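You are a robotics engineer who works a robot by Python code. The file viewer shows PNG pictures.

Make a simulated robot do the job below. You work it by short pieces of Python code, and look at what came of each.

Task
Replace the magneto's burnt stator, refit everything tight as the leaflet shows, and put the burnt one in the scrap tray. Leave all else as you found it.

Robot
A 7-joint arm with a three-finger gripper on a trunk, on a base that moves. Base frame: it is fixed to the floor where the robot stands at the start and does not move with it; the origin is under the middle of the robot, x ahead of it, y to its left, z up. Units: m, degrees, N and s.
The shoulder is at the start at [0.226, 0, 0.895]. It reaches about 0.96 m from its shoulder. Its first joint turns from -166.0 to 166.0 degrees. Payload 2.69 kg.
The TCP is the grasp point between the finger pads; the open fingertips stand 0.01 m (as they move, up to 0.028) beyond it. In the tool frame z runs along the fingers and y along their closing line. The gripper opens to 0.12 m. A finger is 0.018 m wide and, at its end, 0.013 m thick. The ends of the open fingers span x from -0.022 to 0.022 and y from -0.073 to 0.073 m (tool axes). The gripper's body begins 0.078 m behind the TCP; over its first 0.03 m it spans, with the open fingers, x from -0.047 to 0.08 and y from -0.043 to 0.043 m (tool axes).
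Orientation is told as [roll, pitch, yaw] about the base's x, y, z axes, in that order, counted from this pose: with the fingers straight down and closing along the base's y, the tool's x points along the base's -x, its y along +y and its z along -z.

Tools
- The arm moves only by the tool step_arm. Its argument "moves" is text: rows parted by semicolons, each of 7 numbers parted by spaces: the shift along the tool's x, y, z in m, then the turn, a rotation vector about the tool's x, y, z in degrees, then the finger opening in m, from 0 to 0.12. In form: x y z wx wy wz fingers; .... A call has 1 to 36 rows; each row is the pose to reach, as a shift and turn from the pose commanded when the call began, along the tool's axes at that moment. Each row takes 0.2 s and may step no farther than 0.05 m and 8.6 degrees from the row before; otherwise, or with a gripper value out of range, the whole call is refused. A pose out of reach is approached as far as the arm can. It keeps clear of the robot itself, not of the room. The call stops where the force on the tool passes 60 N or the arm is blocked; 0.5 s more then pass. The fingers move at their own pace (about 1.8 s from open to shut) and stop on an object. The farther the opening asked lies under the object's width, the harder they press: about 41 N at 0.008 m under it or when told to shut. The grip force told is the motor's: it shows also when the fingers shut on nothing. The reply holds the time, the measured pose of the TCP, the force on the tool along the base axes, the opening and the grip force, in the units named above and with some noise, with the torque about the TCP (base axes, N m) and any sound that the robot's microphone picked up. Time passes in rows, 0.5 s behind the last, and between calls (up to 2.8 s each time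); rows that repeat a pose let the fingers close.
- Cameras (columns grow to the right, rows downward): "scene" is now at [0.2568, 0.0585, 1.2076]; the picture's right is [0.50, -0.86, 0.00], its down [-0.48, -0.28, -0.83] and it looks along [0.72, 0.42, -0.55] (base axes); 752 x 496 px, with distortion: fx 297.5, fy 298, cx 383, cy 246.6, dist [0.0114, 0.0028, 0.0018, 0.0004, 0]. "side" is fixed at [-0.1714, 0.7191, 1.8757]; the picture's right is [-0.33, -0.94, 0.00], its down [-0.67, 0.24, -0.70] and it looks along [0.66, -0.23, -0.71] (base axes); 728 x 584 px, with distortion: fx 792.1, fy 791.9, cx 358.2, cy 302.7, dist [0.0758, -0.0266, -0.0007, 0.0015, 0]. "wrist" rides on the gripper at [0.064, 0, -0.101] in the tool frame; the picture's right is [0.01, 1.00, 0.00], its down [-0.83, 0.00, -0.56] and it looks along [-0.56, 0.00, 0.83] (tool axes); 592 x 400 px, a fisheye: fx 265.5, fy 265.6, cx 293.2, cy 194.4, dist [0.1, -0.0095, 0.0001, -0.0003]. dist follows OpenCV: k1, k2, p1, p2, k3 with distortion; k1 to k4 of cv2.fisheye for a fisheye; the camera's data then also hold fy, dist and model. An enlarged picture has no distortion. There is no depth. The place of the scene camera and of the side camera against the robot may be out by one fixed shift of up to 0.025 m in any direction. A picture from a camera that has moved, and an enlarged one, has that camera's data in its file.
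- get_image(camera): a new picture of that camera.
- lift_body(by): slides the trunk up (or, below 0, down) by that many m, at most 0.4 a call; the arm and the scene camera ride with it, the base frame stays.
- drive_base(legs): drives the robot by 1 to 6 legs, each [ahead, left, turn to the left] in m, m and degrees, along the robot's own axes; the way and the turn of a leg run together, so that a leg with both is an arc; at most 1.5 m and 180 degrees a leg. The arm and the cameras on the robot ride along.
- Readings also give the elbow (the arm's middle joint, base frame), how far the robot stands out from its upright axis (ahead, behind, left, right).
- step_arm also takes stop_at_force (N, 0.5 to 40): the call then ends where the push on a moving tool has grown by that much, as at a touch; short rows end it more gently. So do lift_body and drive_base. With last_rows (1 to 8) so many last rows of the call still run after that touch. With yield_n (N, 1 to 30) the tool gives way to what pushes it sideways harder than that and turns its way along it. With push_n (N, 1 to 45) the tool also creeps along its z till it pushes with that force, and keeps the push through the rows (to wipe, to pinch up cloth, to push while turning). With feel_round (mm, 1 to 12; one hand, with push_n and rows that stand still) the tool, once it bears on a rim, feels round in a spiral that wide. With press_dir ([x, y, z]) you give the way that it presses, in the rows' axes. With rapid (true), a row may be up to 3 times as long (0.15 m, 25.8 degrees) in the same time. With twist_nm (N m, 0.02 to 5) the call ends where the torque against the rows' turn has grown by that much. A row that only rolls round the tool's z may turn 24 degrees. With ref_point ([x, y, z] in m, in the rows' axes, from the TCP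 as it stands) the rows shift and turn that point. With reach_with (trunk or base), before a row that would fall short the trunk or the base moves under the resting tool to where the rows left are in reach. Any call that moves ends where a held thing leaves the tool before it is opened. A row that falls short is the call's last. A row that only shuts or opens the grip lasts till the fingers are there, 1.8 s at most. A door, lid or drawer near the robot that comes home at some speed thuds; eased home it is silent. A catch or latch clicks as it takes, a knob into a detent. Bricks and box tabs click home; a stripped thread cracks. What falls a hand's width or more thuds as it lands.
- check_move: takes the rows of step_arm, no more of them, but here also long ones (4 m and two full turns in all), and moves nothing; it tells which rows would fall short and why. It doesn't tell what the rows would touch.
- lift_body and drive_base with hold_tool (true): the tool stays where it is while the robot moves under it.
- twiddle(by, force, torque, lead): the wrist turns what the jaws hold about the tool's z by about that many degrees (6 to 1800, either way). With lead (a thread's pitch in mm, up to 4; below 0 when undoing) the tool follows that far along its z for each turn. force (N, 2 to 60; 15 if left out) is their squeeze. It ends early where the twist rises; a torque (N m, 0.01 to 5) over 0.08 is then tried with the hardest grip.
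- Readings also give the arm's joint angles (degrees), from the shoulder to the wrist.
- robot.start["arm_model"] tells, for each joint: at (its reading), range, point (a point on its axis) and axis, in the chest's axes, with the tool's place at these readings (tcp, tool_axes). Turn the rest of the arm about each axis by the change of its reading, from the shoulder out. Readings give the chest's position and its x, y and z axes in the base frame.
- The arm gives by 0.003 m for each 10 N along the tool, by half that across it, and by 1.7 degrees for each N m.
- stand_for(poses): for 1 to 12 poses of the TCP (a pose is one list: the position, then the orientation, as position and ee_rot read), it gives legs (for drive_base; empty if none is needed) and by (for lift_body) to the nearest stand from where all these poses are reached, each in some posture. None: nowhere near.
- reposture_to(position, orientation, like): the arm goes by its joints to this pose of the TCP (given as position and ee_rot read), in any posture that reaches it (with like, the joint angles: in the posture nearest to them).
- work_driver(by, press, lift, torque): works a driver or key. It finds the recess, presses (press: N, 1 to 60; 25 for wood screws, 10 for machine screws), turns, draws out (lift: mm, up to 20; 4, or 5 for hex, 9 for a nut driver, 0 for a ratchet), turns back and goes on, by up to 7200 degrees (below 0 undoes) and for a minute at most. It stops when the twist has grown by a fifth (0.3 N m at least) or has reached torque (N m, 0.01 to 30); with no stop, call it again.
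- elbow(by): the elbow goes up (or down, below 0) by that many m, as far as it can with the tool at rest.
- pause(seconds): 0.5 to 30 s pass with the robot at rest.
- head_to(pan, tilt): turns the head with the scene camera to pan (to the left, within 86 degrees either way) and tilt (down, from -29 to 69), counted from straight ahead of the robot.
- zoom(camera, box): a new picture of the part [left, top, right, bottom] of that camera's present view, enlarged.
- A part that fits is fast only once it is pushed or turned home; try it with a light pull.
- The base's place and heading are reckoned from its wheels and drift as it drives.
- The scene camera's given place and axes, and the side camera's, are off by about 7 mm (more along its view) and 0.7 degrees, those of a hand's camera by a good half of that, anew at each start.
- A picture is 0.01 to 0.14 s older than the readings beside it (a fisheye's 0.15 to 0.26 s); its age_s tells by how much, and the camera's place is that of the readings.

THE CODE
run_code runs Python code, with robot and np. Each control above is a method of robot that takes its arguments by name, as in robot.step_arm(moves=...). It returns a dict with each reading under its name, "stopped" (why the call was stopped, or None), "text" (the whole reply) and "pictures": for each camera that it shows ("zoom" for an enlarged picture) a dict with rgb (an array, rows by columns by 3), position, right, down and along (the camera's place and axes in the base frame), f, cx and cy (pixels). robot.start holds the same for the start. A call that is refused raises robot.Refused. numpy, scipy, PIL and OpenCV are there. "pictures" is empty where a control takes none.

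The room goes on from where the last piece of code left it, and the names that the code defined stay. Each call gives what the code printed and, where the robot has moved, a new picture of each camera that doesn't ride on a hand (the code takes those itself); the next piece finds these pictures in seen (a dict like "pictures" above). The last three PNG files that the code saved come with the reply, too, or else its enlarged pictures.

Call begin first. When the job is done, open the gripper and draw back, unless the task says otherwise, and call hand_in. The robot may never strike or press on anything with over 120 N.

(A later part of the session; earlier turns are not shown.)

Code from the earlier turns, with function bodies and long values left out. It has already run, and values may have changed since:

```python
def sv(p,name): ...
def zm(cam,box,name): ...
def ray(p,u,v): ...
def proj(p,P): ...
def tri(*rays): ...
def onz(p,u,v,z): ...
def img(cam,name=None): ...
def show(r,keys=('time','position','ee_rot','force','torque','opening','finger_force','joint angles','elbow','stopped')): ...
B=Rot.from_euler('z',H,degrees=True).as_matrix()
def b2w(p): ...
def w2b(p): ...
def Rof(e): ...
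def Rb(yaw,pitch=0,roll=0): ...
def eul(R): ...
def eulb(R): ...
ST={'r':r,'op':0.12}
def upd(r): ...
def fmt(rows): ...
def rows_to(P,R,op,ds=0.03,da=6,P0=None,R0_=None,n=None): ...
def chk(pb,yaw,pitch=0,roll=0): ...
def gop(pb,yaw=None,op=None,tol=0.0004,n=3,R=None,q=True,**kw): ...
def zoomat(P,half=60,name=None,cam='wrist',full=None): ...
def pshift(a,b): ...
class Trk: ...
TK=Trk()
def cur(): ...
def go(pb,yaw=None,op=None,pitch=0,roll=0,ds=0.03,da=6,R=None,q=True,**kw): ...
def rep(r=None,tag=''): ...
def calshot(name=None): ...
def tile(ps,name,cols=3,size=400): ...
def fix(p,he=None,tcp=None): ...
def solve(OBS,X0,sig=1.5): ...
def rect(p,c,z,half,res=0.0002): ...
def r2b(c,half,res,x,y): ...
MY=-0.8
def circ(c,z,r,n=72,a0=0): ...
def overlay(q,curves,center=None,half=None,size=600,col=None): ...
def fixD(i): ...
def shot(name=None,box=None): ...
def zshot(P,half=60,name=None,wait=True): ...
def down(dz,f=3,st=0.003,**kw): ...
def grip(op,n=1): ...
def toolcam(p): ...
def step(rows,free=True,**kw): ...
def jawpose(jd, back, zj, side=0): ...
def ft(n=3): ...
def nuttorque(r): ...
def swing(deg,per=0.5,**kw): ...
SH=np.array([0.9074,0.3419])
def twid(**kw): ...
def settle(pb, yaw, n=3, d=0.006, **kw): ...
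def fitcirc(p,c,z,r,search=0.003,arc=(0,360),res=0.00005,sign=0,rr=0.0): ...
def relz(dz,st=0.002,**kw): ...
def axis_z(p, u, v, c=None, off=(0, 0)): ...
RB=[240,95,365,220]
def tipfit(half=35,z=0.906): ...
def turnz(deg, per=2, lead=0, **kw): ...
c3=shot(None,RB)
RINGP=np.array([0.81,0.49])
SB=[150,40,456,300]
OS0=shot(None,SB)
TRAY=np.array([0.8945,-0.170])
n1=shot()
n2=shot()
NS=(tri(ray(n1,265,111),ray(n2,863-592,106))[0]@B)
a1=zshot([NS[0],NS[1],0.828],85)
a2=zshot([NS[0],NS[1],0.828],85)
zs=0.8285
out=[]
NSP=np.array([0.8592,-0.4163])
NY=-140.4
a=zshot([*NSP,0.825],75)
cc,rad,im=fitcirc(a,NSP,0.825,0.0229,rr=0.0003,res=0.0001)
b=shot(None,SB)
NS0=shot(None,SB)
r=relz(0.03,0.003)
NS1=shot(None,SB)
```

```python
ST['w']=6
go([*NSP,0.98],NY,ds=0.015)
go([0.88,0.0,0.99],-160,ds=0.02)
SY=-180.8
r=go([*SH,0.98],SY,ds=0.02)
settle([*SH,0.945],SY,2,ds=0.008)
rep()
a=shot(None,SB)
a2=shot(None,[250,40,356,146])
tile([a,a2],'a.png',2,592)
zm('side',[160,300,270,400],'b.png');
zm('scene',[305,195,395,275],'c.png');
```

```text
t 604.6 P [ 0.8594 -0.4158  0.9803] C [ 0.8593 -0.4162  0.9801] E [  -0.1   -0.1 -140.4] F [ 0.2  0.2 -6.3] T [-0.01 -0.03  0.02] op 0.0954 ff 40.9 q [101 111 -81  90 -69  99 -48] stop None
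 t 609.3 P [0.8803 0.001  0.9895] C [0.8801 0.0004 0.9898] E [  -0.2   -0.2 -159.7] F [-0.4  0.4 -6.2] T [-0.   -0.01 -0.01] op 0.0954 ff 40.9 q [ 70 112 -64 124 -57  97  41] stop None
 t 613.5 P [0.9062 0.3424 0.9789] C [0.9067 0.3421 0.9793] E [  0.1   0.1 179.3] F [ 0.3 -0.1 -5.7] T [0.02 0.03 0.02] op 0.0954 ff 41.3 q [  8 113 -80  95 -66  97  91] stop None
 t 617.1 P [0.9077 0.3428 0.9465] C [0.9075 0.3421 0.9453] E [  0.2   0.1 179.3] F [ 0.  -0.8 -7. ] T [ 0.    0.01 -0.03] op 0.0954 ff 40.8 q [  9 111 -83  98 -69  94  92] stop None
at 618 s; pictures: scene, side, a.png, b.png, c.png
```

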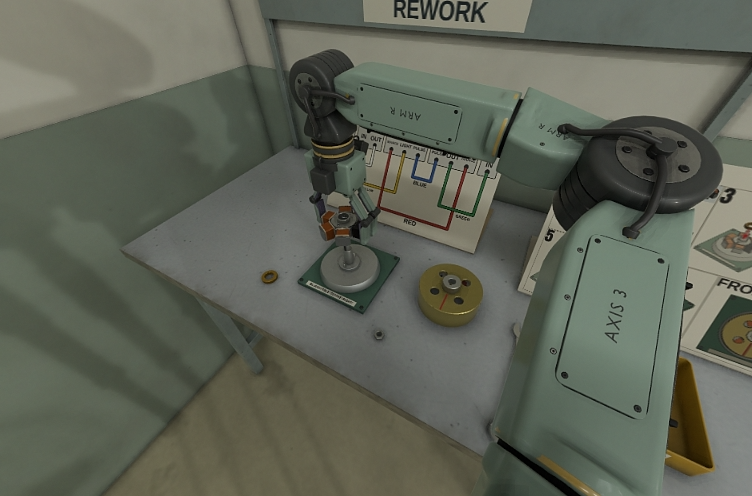

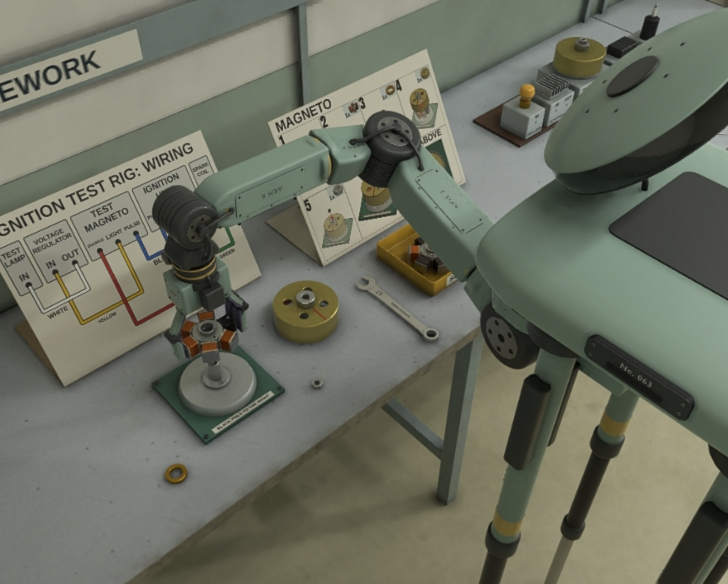

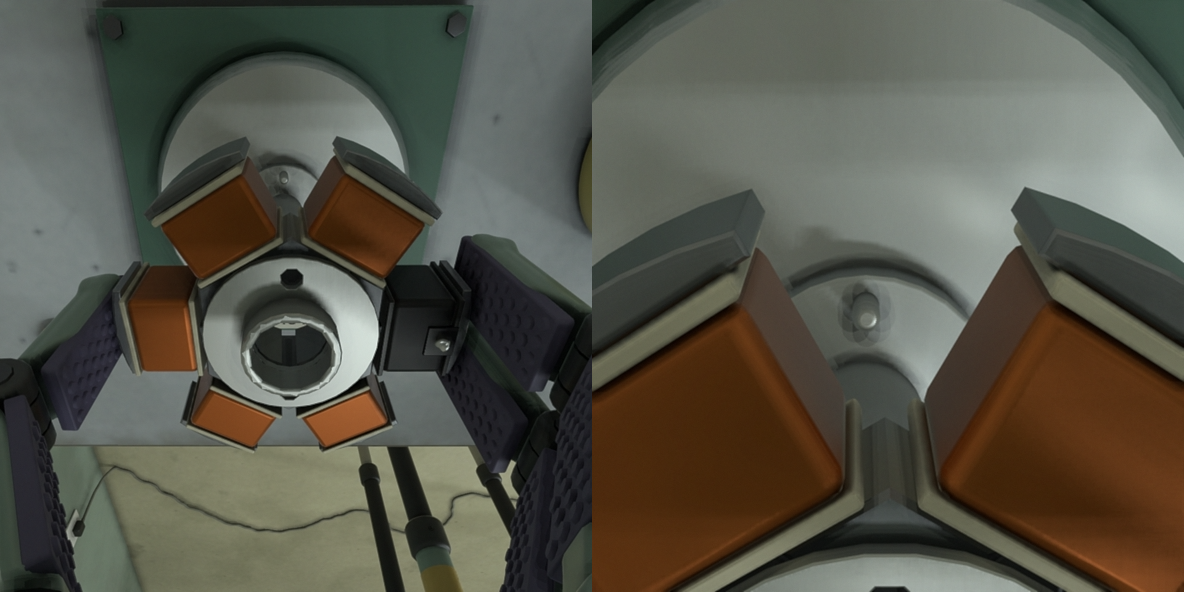

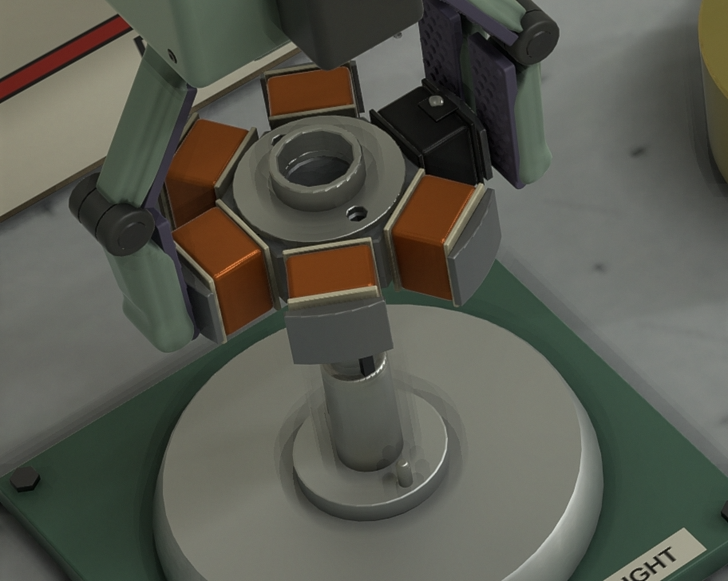

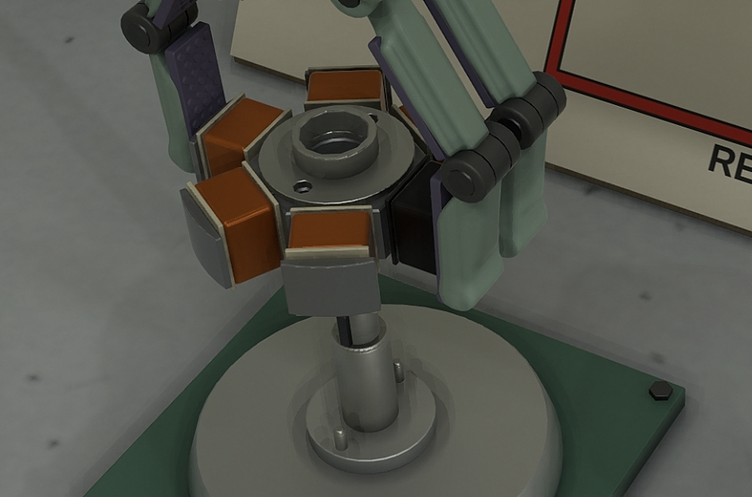

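```python
Pc=w2b(cur()[0])
zd=Pc[2]+0.0012
ah=shot(None,[235,125,375,255])
cc,rad,im=fitcirc(ah,Pc[:2],zd,0.0230,rr=0.0003,res=0.0001); print('disc',cc,rad,'tcp',Pc)
print('pin',w2b(onz(a2,274,318,0.838)),w2b(onz(a2,273,303,0.831)),'want',SH+0.0166*np.array([np.cos(np.radians(MY)),np.sin(np.radians(MY))]))
print('bolts',w2b(onz(a,113,27,0.8102)),w2b(onz(a,457,25,0.8102)))
for z in (0.925,0.91,0.90,0.893):
    r=go([*SH,z],SY,ds=0.002,stop_at_force=5); 
    if r['stopped']: break
print(ft(2))
b=shot(None,[235,125,375,255])
tile([im,b],'a.png',2,592)
zm('side',[160,320,270,410],'b.png');
```

```text
disc [0.9079 0.342 ] 0.023299999999999994 tcp [0.9075 0.3421 0.9453]
pin [0.924  0.3428 0.838 ] [0.9246 0.3429 0.831 ] want [0.924  0.3417]
bolts [0.9818 0.4163 0.8102] [0.9796 0.2679 0.8102]
 t 621.3 P [0.9076 0.3417 0.925 ] C [0.9074 0.3419 0.925 ] E [  0.1   0.1 179.3] F [-0.2  0.4 -6. ] T [-0.01  0.01  0.01] op 0.0954 ff 41.4 q [  9 109 -84  99 -70  92  92] stop None
 t 623.3 P [0.9084 0.3424 0.9108] C [0.9076 0.342  0.9101] E [  0.1   0.1 179.3] F [-0.1 -0.6 -6.6] T [ 0.04 -0.01  0.  ] op 0.0954 ff 41.2 q [  9 108 -85 100 -72  92  93] stop None
 t 625.0 P [0.9069 0.3426 0.9008] C [0.9073 0.342  0.9001] E [  0.1   0.1 179.3] F [ 0.7 -0.8 -5.6] T [-0.02  0.02 -0.02] op 0.0954 ff 41.0 q [  9 107 -86 101 -72  91  93] stop None
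 t 626.3 P [0.9067 0.3413 0.8932] C [0.9073 0.3418 0.893 ] E [  0.1   0.1 179.3] F [-0.6  0.  -5.5] T [0.02 0.01 0.01] op 0.0954 ff 40.8 q [  9 106 -86 101 -73  91  93] stop None
(array([-0.4556,  0.4451, -6.185 ]), array([-0.0057, -0.0139, -0.005 ]))
at 628 s; pictures: scene, side, a.png, b.png
```

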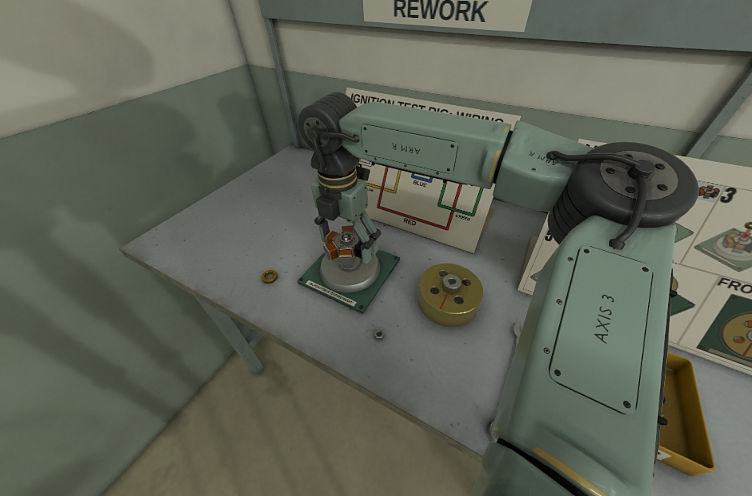

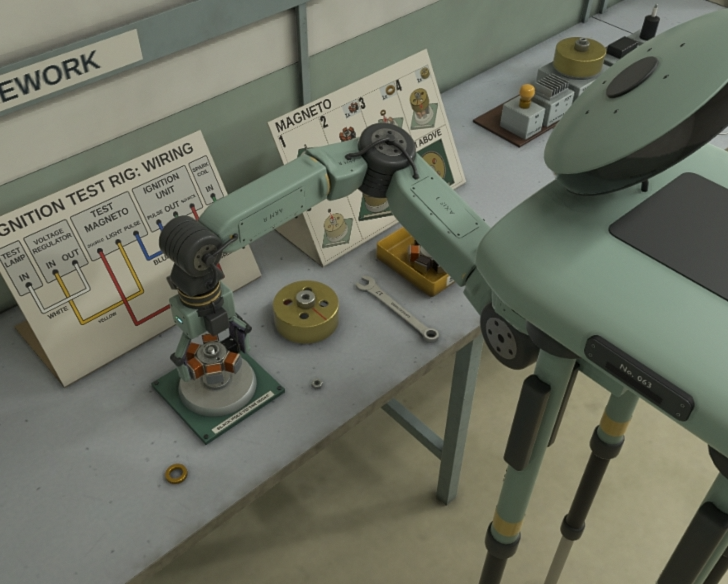

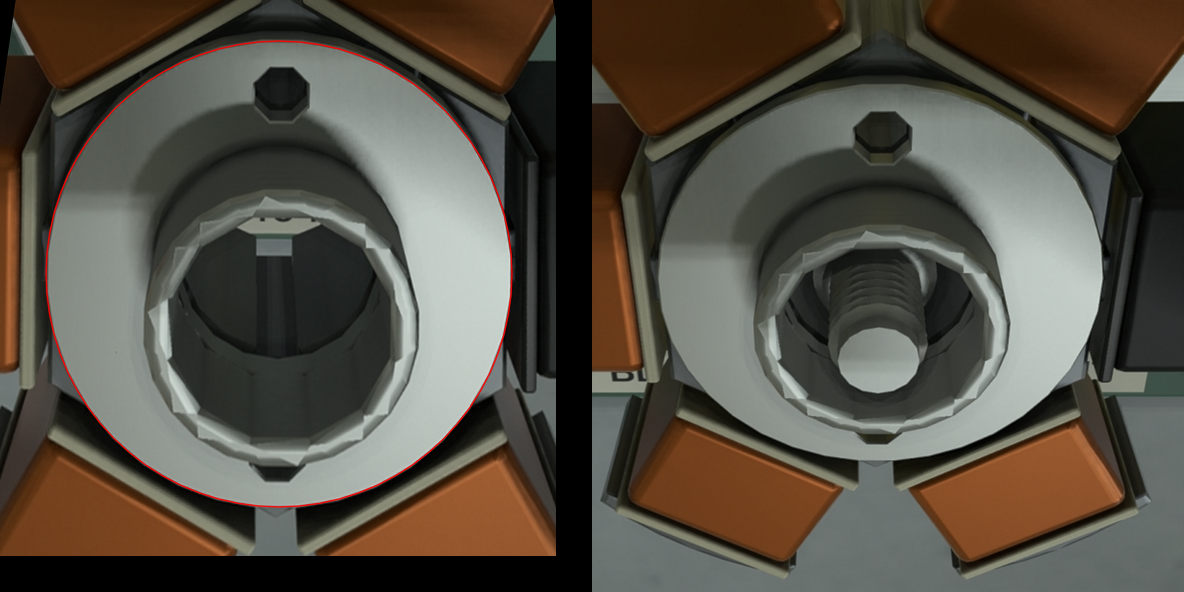

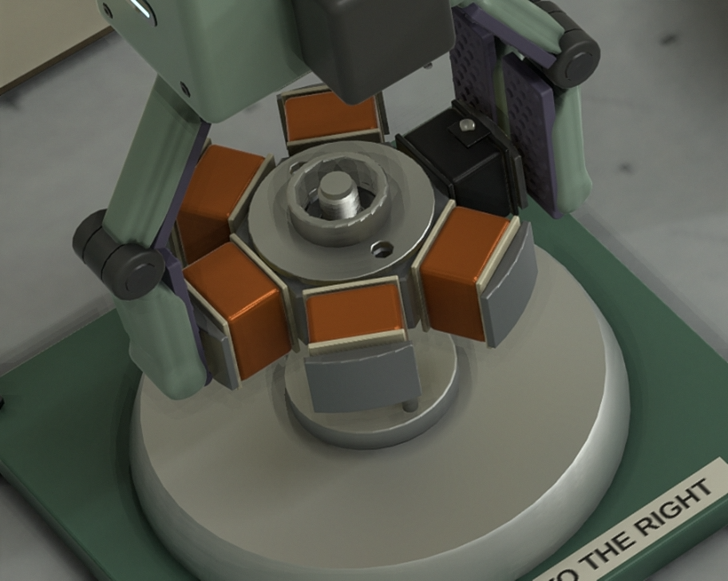

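```python
for z in (0.88,0.868,0.860,0.850):
    r=go([*SH,z],SY,ds=0.001,stop_at_force=5); 
    if r['stopped']: break
print(ft(2))
b=shot(None,SB)
tile([OS0,b],'a.png',2,592)
s=zm('side',[170,335,260,415],'b.png');
```

```text
t 630.8 P [0.9071 0.3432 0.88  ] C [0.9074 0.3419 0.88  ] E [  0.1   0.  179.3] F [-3.9  2.7 -5.2] T [ 0.13  0.09 -0.01] op 0.0954 ff 41.0 q [  9 106 -87 102 -74  90  94] stop None
 t 632.3 P [0.9069 0.3429 0.8755] C [0.9069 0.3429 0.8755] E [  0.1   0.  179.3] F [-1.9  3.4 -8.3] T [ 0.09 -0.02 -0.01] op 0.0954 ff 40.9 q [  9 105 -88 102 -74  89  94] stop stopped in row 5: the force on the tool changed by as much as was asked; the commanded pose now lies on the row's line, as far along as the tool got
    ["stopped in row 5: the force on the tool changed by as much as was asked; the commanded pose now lies on the row's line, as far along as the tool got"]
(array([-1.547 ,  3.5799, -7.205 ]), array([0.0503, 0.0173, 0.    ]))
at 634 s; pictures: scene, side, a.png, b.png
```

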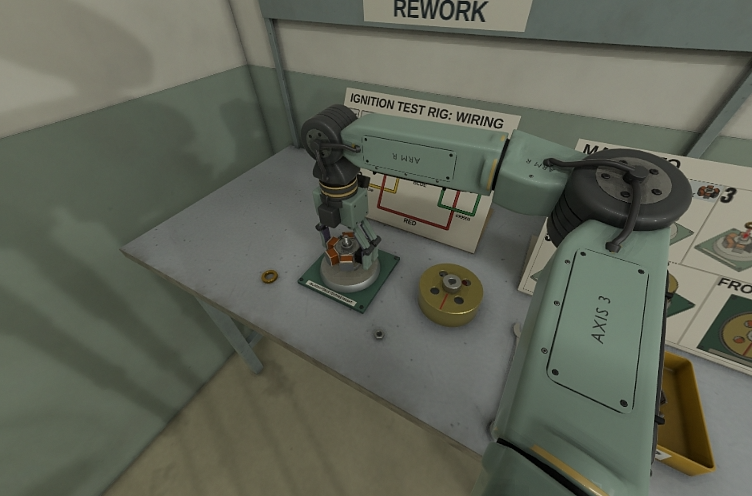

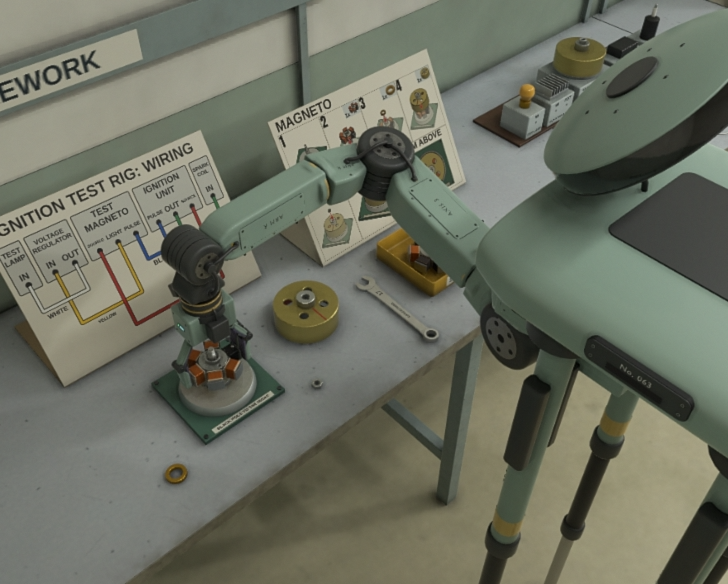

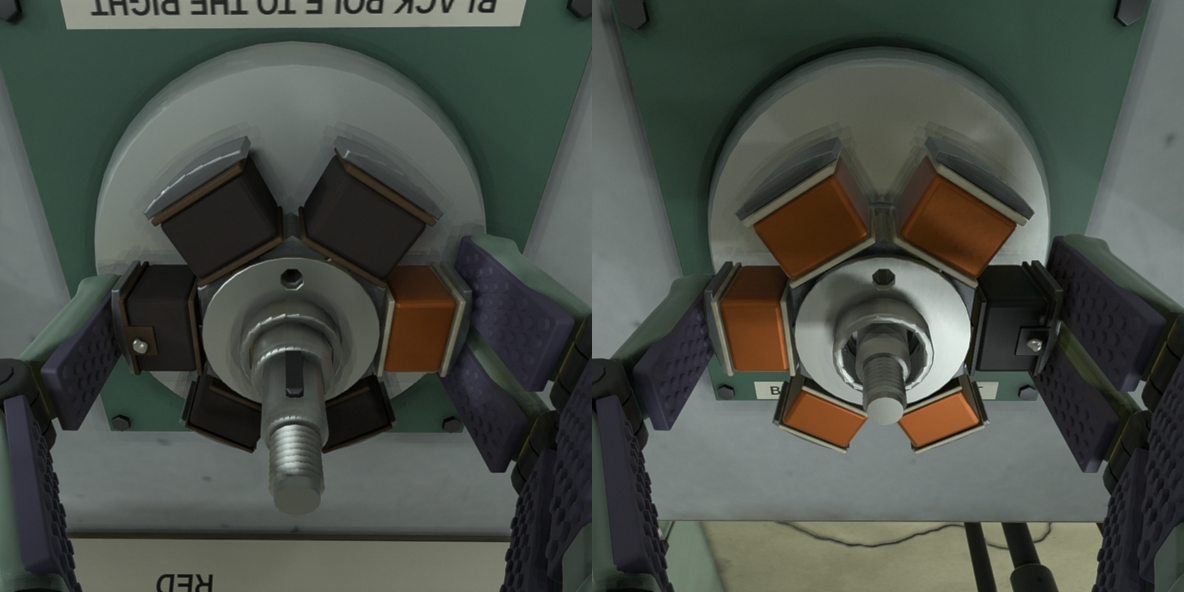

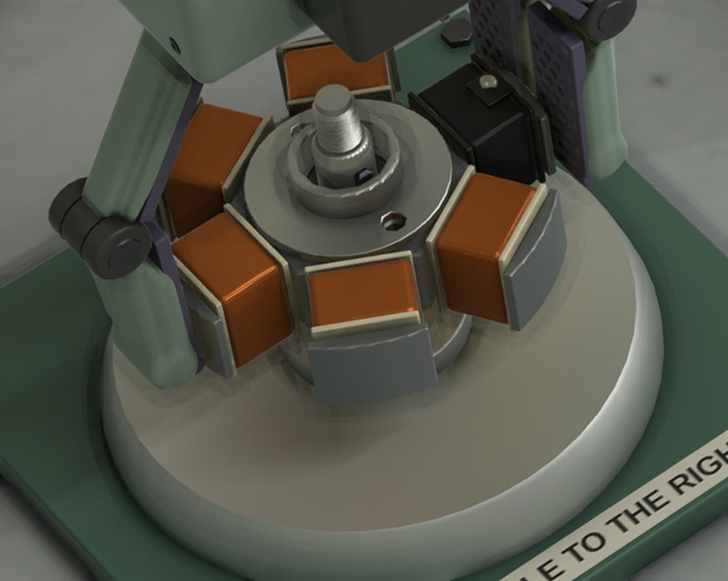

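```python
def rel(d,st=0.001,**kw):
    p,R=cur(); d=R.T@b2w(d); n=max(1,int(np.ceil(np.linalg.norm(d)/st-1e-6)))
    return step([list(d*(i/n))+[0,0,0,ST['op']] for i in range(1,n+1)],free=False,**kw)
def relax(n=3,tol=1.2,gain=0.00012):
    for i in range(n):
        F,T=ft(1)
        if np.linalg.norm(F[:2])<tol: break
        rel([np.clip(F[0]*gain,-0.001,0.001),np.clip(F[1]*gain,-0.001,0.001),0])
    return F,T
print(relax())
for i in range(8):
    r=rel([0,0,-0.004],0.001,stop_at_force=7); F,T=relax(2)
    print(w2b(ST['r']['position']),np.round(F,1),np.round(T,2),r['stopped'] and r['stopped'][:30],[l for l in r['text'].split('\n') if 'sound' in l])
    if r['stopped'] or F[2]>-2: break
b=shot(None,SB)
tile([OS0,b],'a.png',2,592)
s=zm('side',[170,335,260,415],'b.png');
```

```text
(array([-1.4831,  1.1561, -6.83  ]), array([0.0076, 0.0185, 0.01  ]))
[0.9075 0.3428 0.8743] [-1.  -0.4 -6.1] [ 0.01  0.01 -0.01] None []
[0.9065 0.3428 0.8688] [ 0.3 -0.  -6.7] [-0.01  0.01 -0.03] None []
[0.9063 0.3433 0.8662] [ 0.  0. -6.] [ 0.01 -0.01  0.02] None []
[0.9064 0.3432 0.8613] [-0.3 -0.3 -6. ] [ 0.01  0.01 -0.04] None []
[0.9078 0.3422 0.8576] [-0.2 -0.4 -5.8] [0.02 0.   0.04] None []
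[0.9076 0.3416 0.8541] [ 0.7  0.3 -4.2] [0.08 0.   0.  ] None []
[0.9077 0.3415 0.854 ] [-0.1 -0.2 -4.8] [ 0.02  0.   -0.01] stopped in row 4: the force on []
at 650 s; pictures: scene, side, a.png, b.png
```

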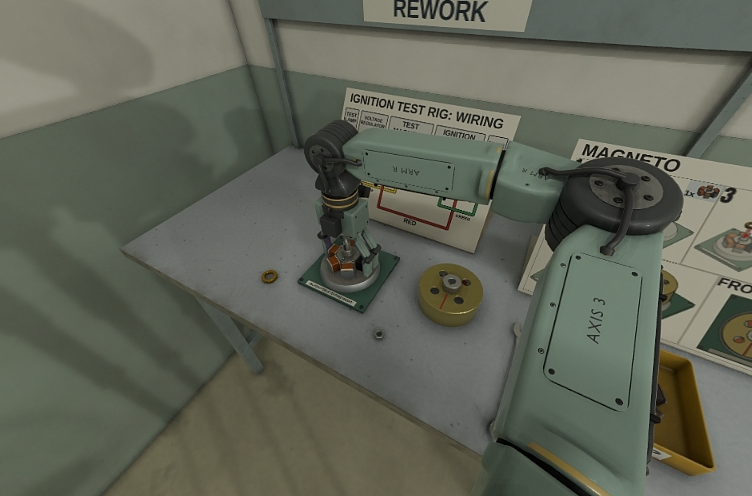

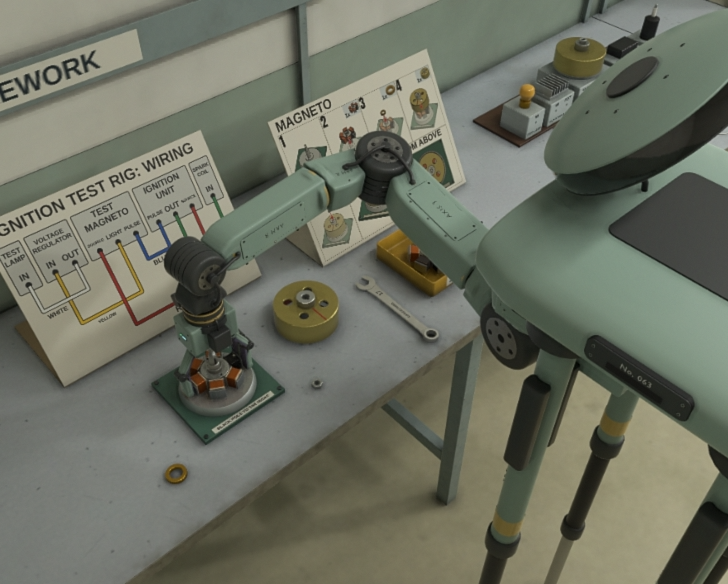

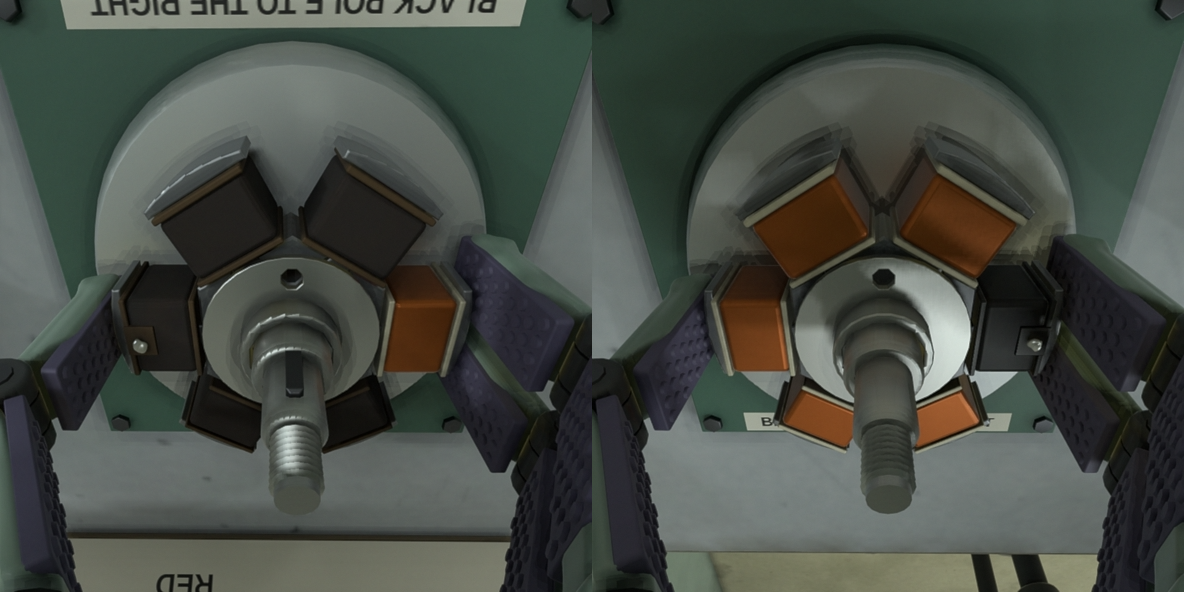

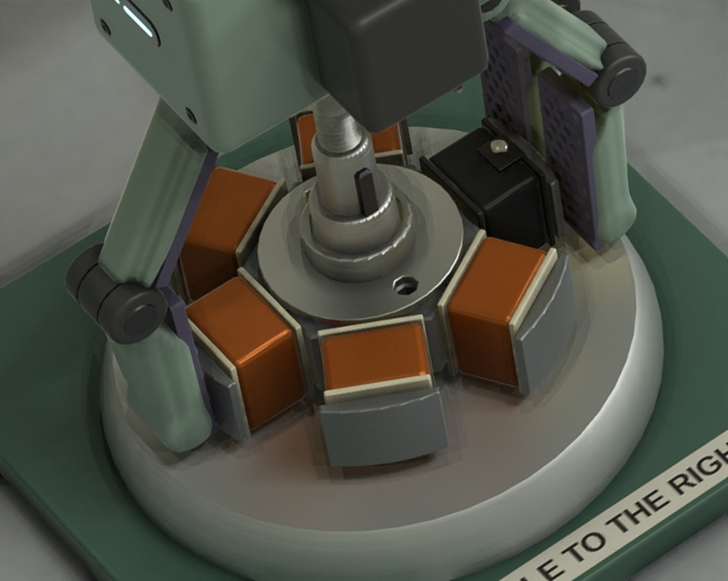

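```python
r=rel([0,0,-0.003],0.001); print(ft(1), [l for l in r['text'].split('\n') if 'sound' in l]); rep()
r=rel([0,0,0.0012],0.001); print(ft(1))
grip(0.11); ST['w']=0
r=upd(robot.pause(seconds=0.5)); TK.reset(r)
go([*SH,0.96],SY,ds=0.008)
s=zm('side',[170,335,260,415],'b.png');
go([*RINGP,0.95],0,op=0.046)
go([*RINGP,0.85],0)
a=zshot([*RINGP,0.807],50)
cc,rad,im=fitcirc(a,RINGP,0.8072,0.0107,rr=0.0006); print(cc,rad)
tile([a,im],'a.png',2,592)
```

```text
(array([ 0.4518, -0.4544,  2.72  ]), array([ 0.1156,  0.0716, -0.01  ])) []
 t 651.2 P [0.9078 0.3417 0.854 ] C [0.9077 0.3415 0.851 ] E [ -0.1   0.  179.3] F [-0.3 -1.4  2. ] T [ 0.12  0.07 -0.01] op 0.0954 ff 41.0 q [  9 104 -90 103 -76  87  94] stop None
    ['mean force: [0.59, -0.25, 2.72]']
(array([ 0.3392, -0.0952,  0.43  ]), array([-0.0614, -0.0181,  0.04  ]))
 t 657.5 P [0.9056 0.343  0.9559] C [0.9065 0.3425 0.9579] E [ -0.1  -0.1 179.3] F [-0.3 -0.2  0.6] T [-0.01 -0.03  0.01] op 0.1104 ff 0.0 q [  8 111 -82  97 -68  95  92] stop None
 t 660.9 P [0.8637 0.409  0.9532] C [0.8637 0.409  0.9532] E [ 0.2  0.1 98.6] F [-0.5  0.1  0.2] T [-0.01 -0.01  0.03] op 0.0459 ff 0.1 q [ -3 124 -96  92 -56  84 173] stop out of reach
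    ['out of reach, approached as far as the arm can: row 14 (row 14: joint 2, 7 at its end (1 is at the shoulder); short by 0.004 m and 3.0 degrees)']
 t 661.3 P [0.8657 0.4098 0.9516] C [0.8657 0.4098 0.9516] E [ 0.3  0.3 98.1] F [-0.4 -0.2 -0.5] T [0.01 0.03 0.  ] op 0.0459 ff 0.1 q [ -3 124 -96  92 -56  84 173] stop out of reach
    ['out of reach, approached as far as the arm can: row 1 (row 1: joint 2, 7 at its end (1 is at the shoulder); short by 0.008 m and 5.0 degrees)']
[0.812  0.4898] 0.010399999999999998
at 662 s; pictures: scene, side, b.png, a.png
```

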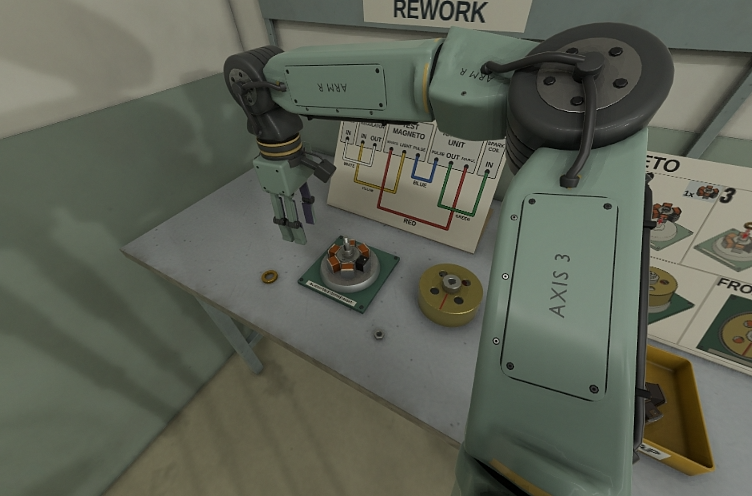

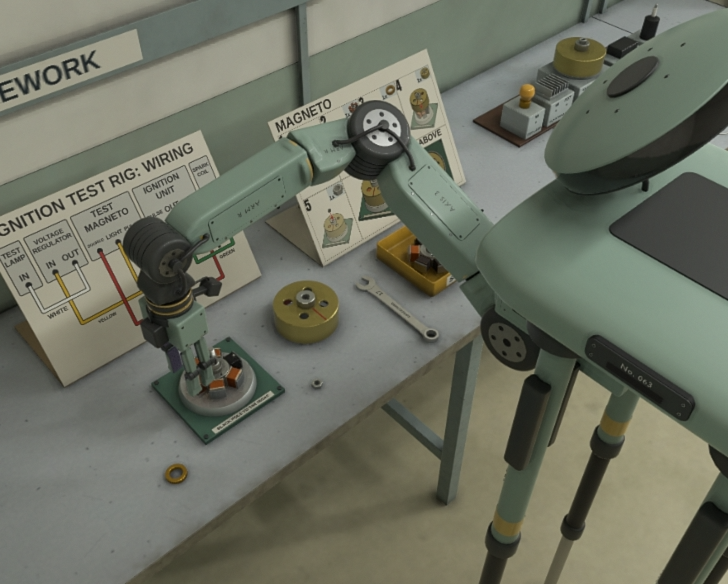

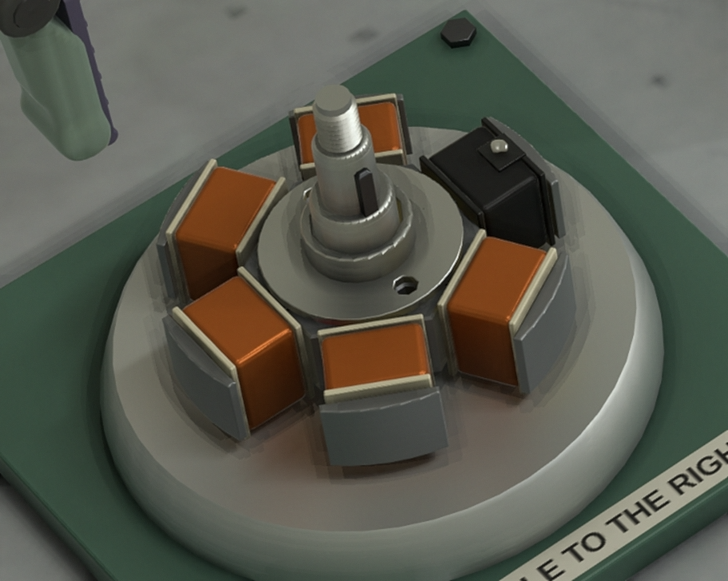

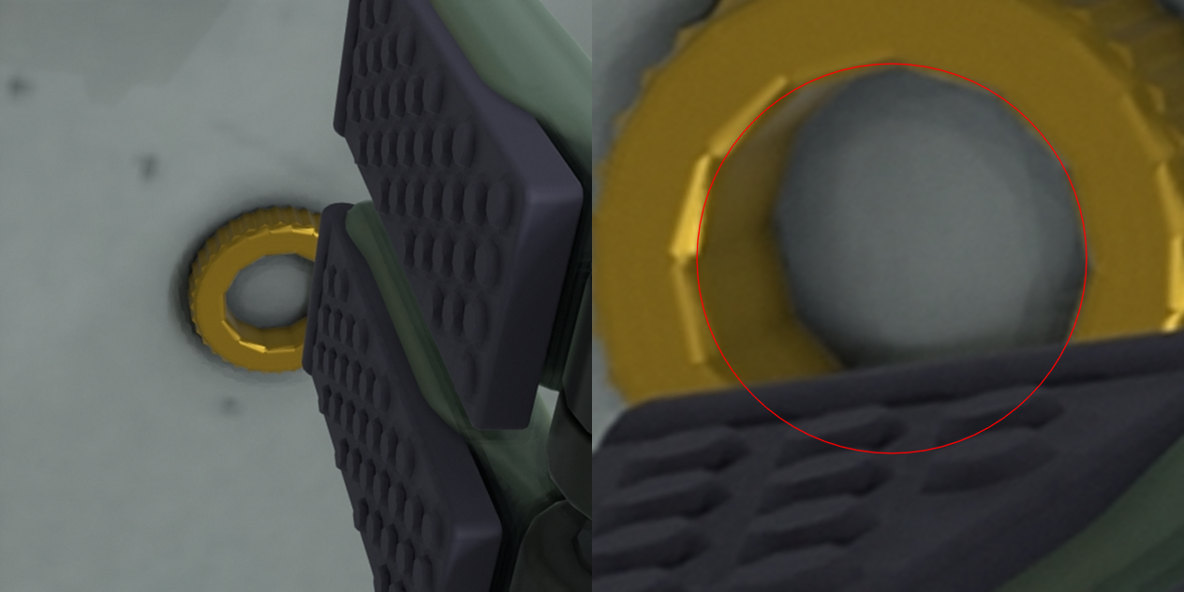

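```python
p=w2b(cur()[0])
go([p[0],p[1],0.96],-170)
go([*RINGP,0.95],-80)
r=go([*RINGP,0.93],0); print(w2b(r['elbow']))
go([*RINGP,0.85],0)
a=zshot([*RINGP,0.807],50)
cc,rad,im=fitcirc(a,RINGP,0.8072,0.0107,rr=0.0006); print(cc,rad)
tile([a,im],'a.png',2,592)
```

```text
t 665.3 P [0.8667 0.4111 0.9615] C [0.8662 0.4104 0.9608] E [  -0.2   -0.3 -169.6] F [-0.6 -0.3  0.5] T [0.01 0.01 0.01] op 0.0459 ff 0.1 q [ -4 108 -80  91 -71  99  87] stop None
 t 668.7 P [0.8101 0.4899 0.9508] C [0.81   0.49   0.9503] E [  0.    0.  -79.9] F [-0.5 -0.3 -0.4] T [0.03 0.01 0.02] op 0.0459 ff 0.1 q [-18 105 -80  83 -76 101   4] stop None
 t 671.9 P [0.8107 0.4915 0.9292] C [0.8102 0.4904 0.9298] E [0.1 0.2 0.2] F [-0.1  0.2 -0.2] T [ 0.03 -0.01 -0.03] op 0.0459 ff 0.0 q [-18 102 -80  85 -78 101 -75] stop None
[0.8673 0.1421 1.0925]
 t 673.0 P [0.81   0.4891 0.8512] C [0.81   0.4898 0.8503] E [-0.   0.1  0.1] F [-0.9 -0.3  0.2] T [-0.01 -0.01  0.01] op 0.0459 ff 0.1 q [-16  96 -86  89 -83  95 -74] stop None
[0.8102 0.4902] 0.010199999999999999
at 673 s; pictures: scene, side, a.png
```

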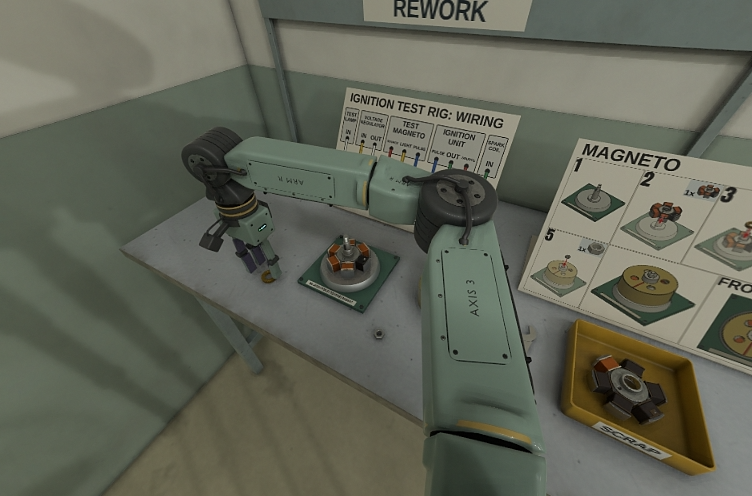

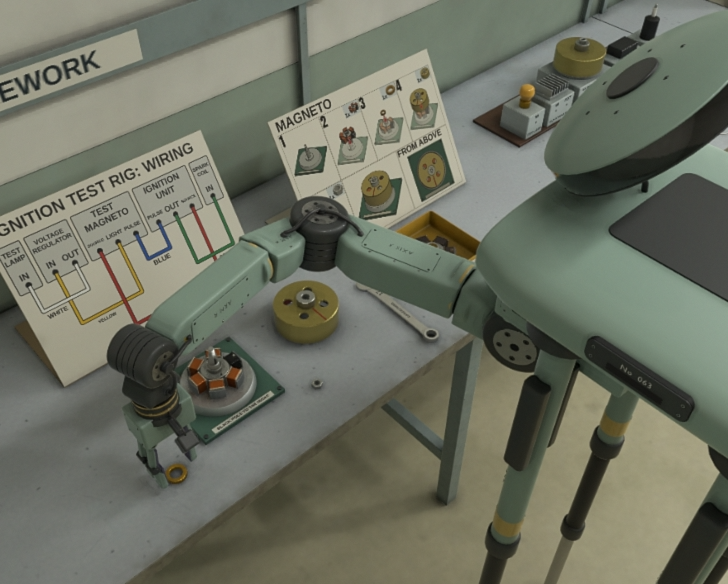

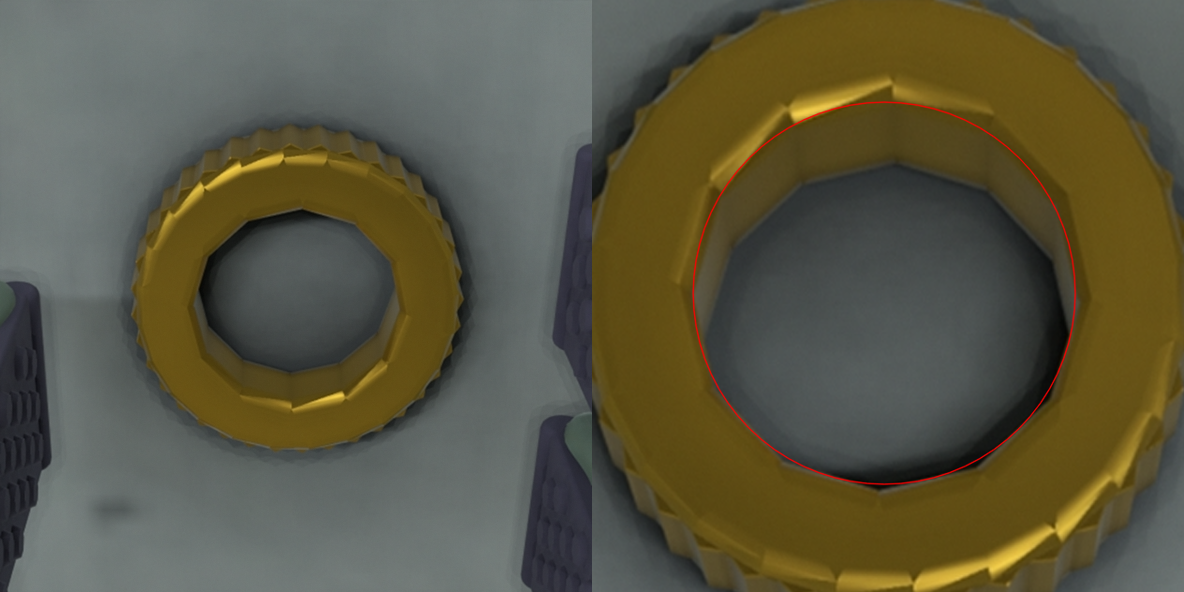

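```python
r=go([0.8103,0.4901,0.8286],0,ds=0.002,op=0.042,stop_at_force=3)
r=grip(0.0); rep(r); print(ft(1))
a=shot(None,RB)
go([0.8103,0.4901,0.86],0,ds=0.008)
go([0.8103,0.4901,0.96],0)
RY=64.6
go([*SH,0.96],RY)
settle([*SH,0.943],RY,2,ds=0.008); rep()
b=shot(None,RB)
r=go([*SH,0.92],RY,ds=0.002,stop_at_force=3)
c=shot(None,RB)
Pc=w2b(cur()[0])
cr,rad,im=fitcirc(c,Pc[:2],Pc[2]-0.029+0.0077,0.0102,rr=0.0002); print('ring',cr,rad,Pc)
ct,rad,im2=fitcirc(c,SH,0.9052,0.0039,rr=0.0001,search=0.002); print('tip',ct,rad)
tile([a,b,c,im,im2],'a.png',3,592)
```

```text
t 676.1 P [0.8102 0.4902 0.8285] C [0.8102 0.4901 0.8286] E [-0.   0.1  0.1] F [0.5 0.8 0.2] T [ 0.02  0.   -0.01] op 0.0421 ff 0.2 q [-17  95 -87  90 -85  93 -74] stop None
 t 677.1 P [0.8102 0.4901 0.8285] C [0.8102 0.4901 0.8286] E [ 0.1 -0.2 -0. ] F [-0.4 -0.   0.3] T [ 0.03 -0.    0.  ] op 0.0323 ff 40.8 q [-16  95 -87  90 -85  93 -74] stop None
    ['mean force: [0.23, 0.15, 0.13]']
(array([ 0.0765,  0.0552, -0.12  ]), array([ 0.013 ,  0.0055, -0.02  ]))
 t 679.4 P [0.8107 0.489  0.8607] C [0.8104 0.4899 0.8601] E [ 0.1 -0.2 -0. ] F [-0.2  0.2 -0.6] T [-0.01  0.   -0.04] op 0.0323 ff 40.6 q [-16  97 -85  89 -83  95 -74] stop None
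 t 680.7 P [0.8085 0.4893 0.9606] C [0.8099 0.4899 0.9601] E [ 0.1 -0.2 -0. ] F [-0.1 -0.3 -0.5] T [ 0.02 -0.01  0.  ] op 0.0323 ff 40.8 q [-18 105 -79  83 -76 102 -76] stop None
 t 683.3 P [0.9063 0.3419 0.9588] C [0.9071 0.3418 0.9596] E [ 0.3 -0.1 64.4] F [ 0.4 -0.2 -0.4] T [0.04 0.03 0.01] op 0.0323 ff 40.8 q [   7  103  -74   97  -75  104 -151] stop None
 t 686.0 P [0.9072 0.3425 0.9437] C [0.9074 0.342  0.9431] E [ 0.2  0.  64.4] F [-0.3  0.6 -0.1] T [-0.01 -0.01  0.  ] op 0.0323 ff 41.2 q [   7  102  -75   98  -76  102 -151] stop None
 t 689.2 P [0.9076 0.3401 0.919 ] C [0.9074 0.3416 0.9198] E [ 0.2  0.  64.4] F [ 1.2  0.2 -0.8] T [-0.03 -0.02  0.04] op 0.0323 ff 40.3 q [   8  100  -77   99  -78  101 -150] stop None
ring [0.9069 0.3411] 0.010299999999999998 [0.9074 0.3416 0.9198]
tip [0.9067 0.3424] 0.0039
at 690 s; pictures: scene, side, a.png
```

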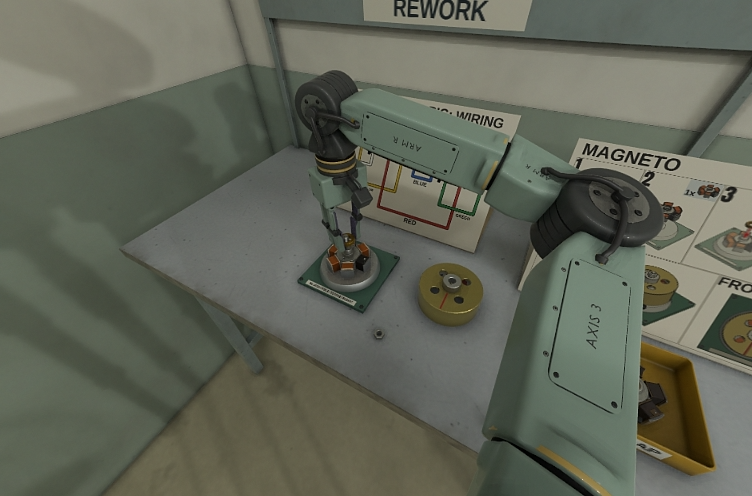

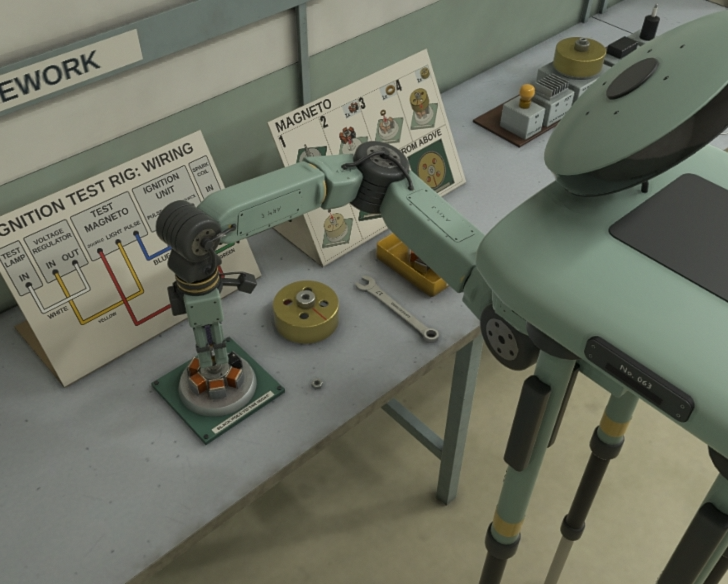

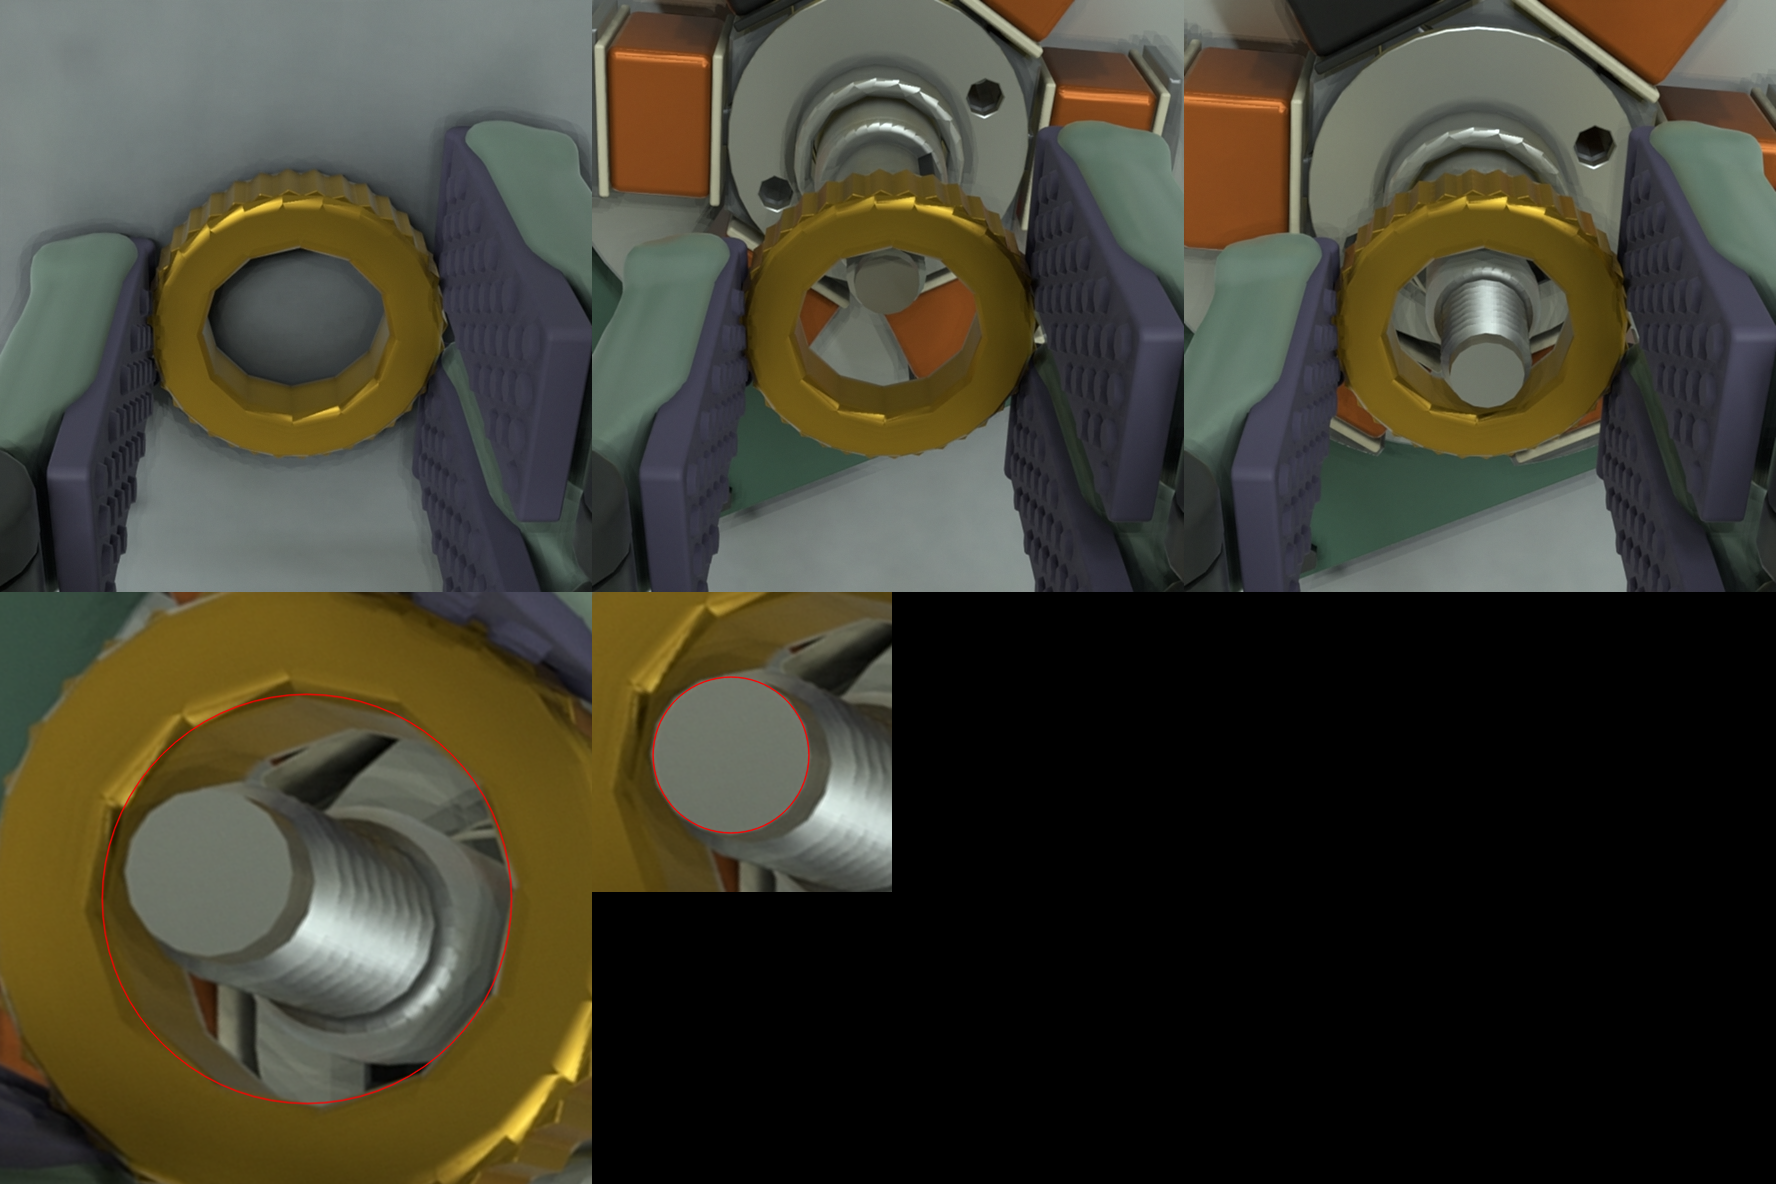

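```python
r=go([SH[0]-0.0001,SH[1]+0.0006,0.906],RY,ds=0.002,stop_at_force=3)
c=shot(None,RB)
r=go([SH[0]-0.0001,SH[1]+0.0006,0.890],RY,ds=0.0006,stop_at_force=3)
print(ft(2))
d=shot(None,RB)
tile([c3,c,d],'a.png',3,592)
zm('scene',[320,220,380,275],'c.png');
```

```text
t 691.5 P [0.9074 0.3432 0.9058] C [0.9073 0.3426 0.906 ] E [ 0.1  0.  64.4] F [-0.6  0.1 -0.4] T [-0.01  0.03  0.02] op 0.0323 ff 40.8 q [   8   99  -78  100  -79  100 -150] stop None
 t 695.8 P [0.9075 0.3424 0.8985] C [0.9075 0.3424 0.8985] E [ 0.2  0.  64.4] F [ 1.4 -0.3  0.2] T [-0.01  0.   -0.01] op 0.0323 ff 41.0 q [   8   98  -79  100  -79   99 -150] stop stopped in row 16: the force on the tool changed by as much as was asked; the commanded pose now lies on the row's line, as far along as the tool got
    ["stopped in row 16: the force on the tool changed by as much as was asked; the commanded pose now lies on the row's line, as far along as the tool got"]
(array([ 0.9083, -1.7045,  0.22  ]), array([ 0.0206,  0.024 , -0.005 ]))
at 697 s; pictures: scene, side, a.png, c.png
```

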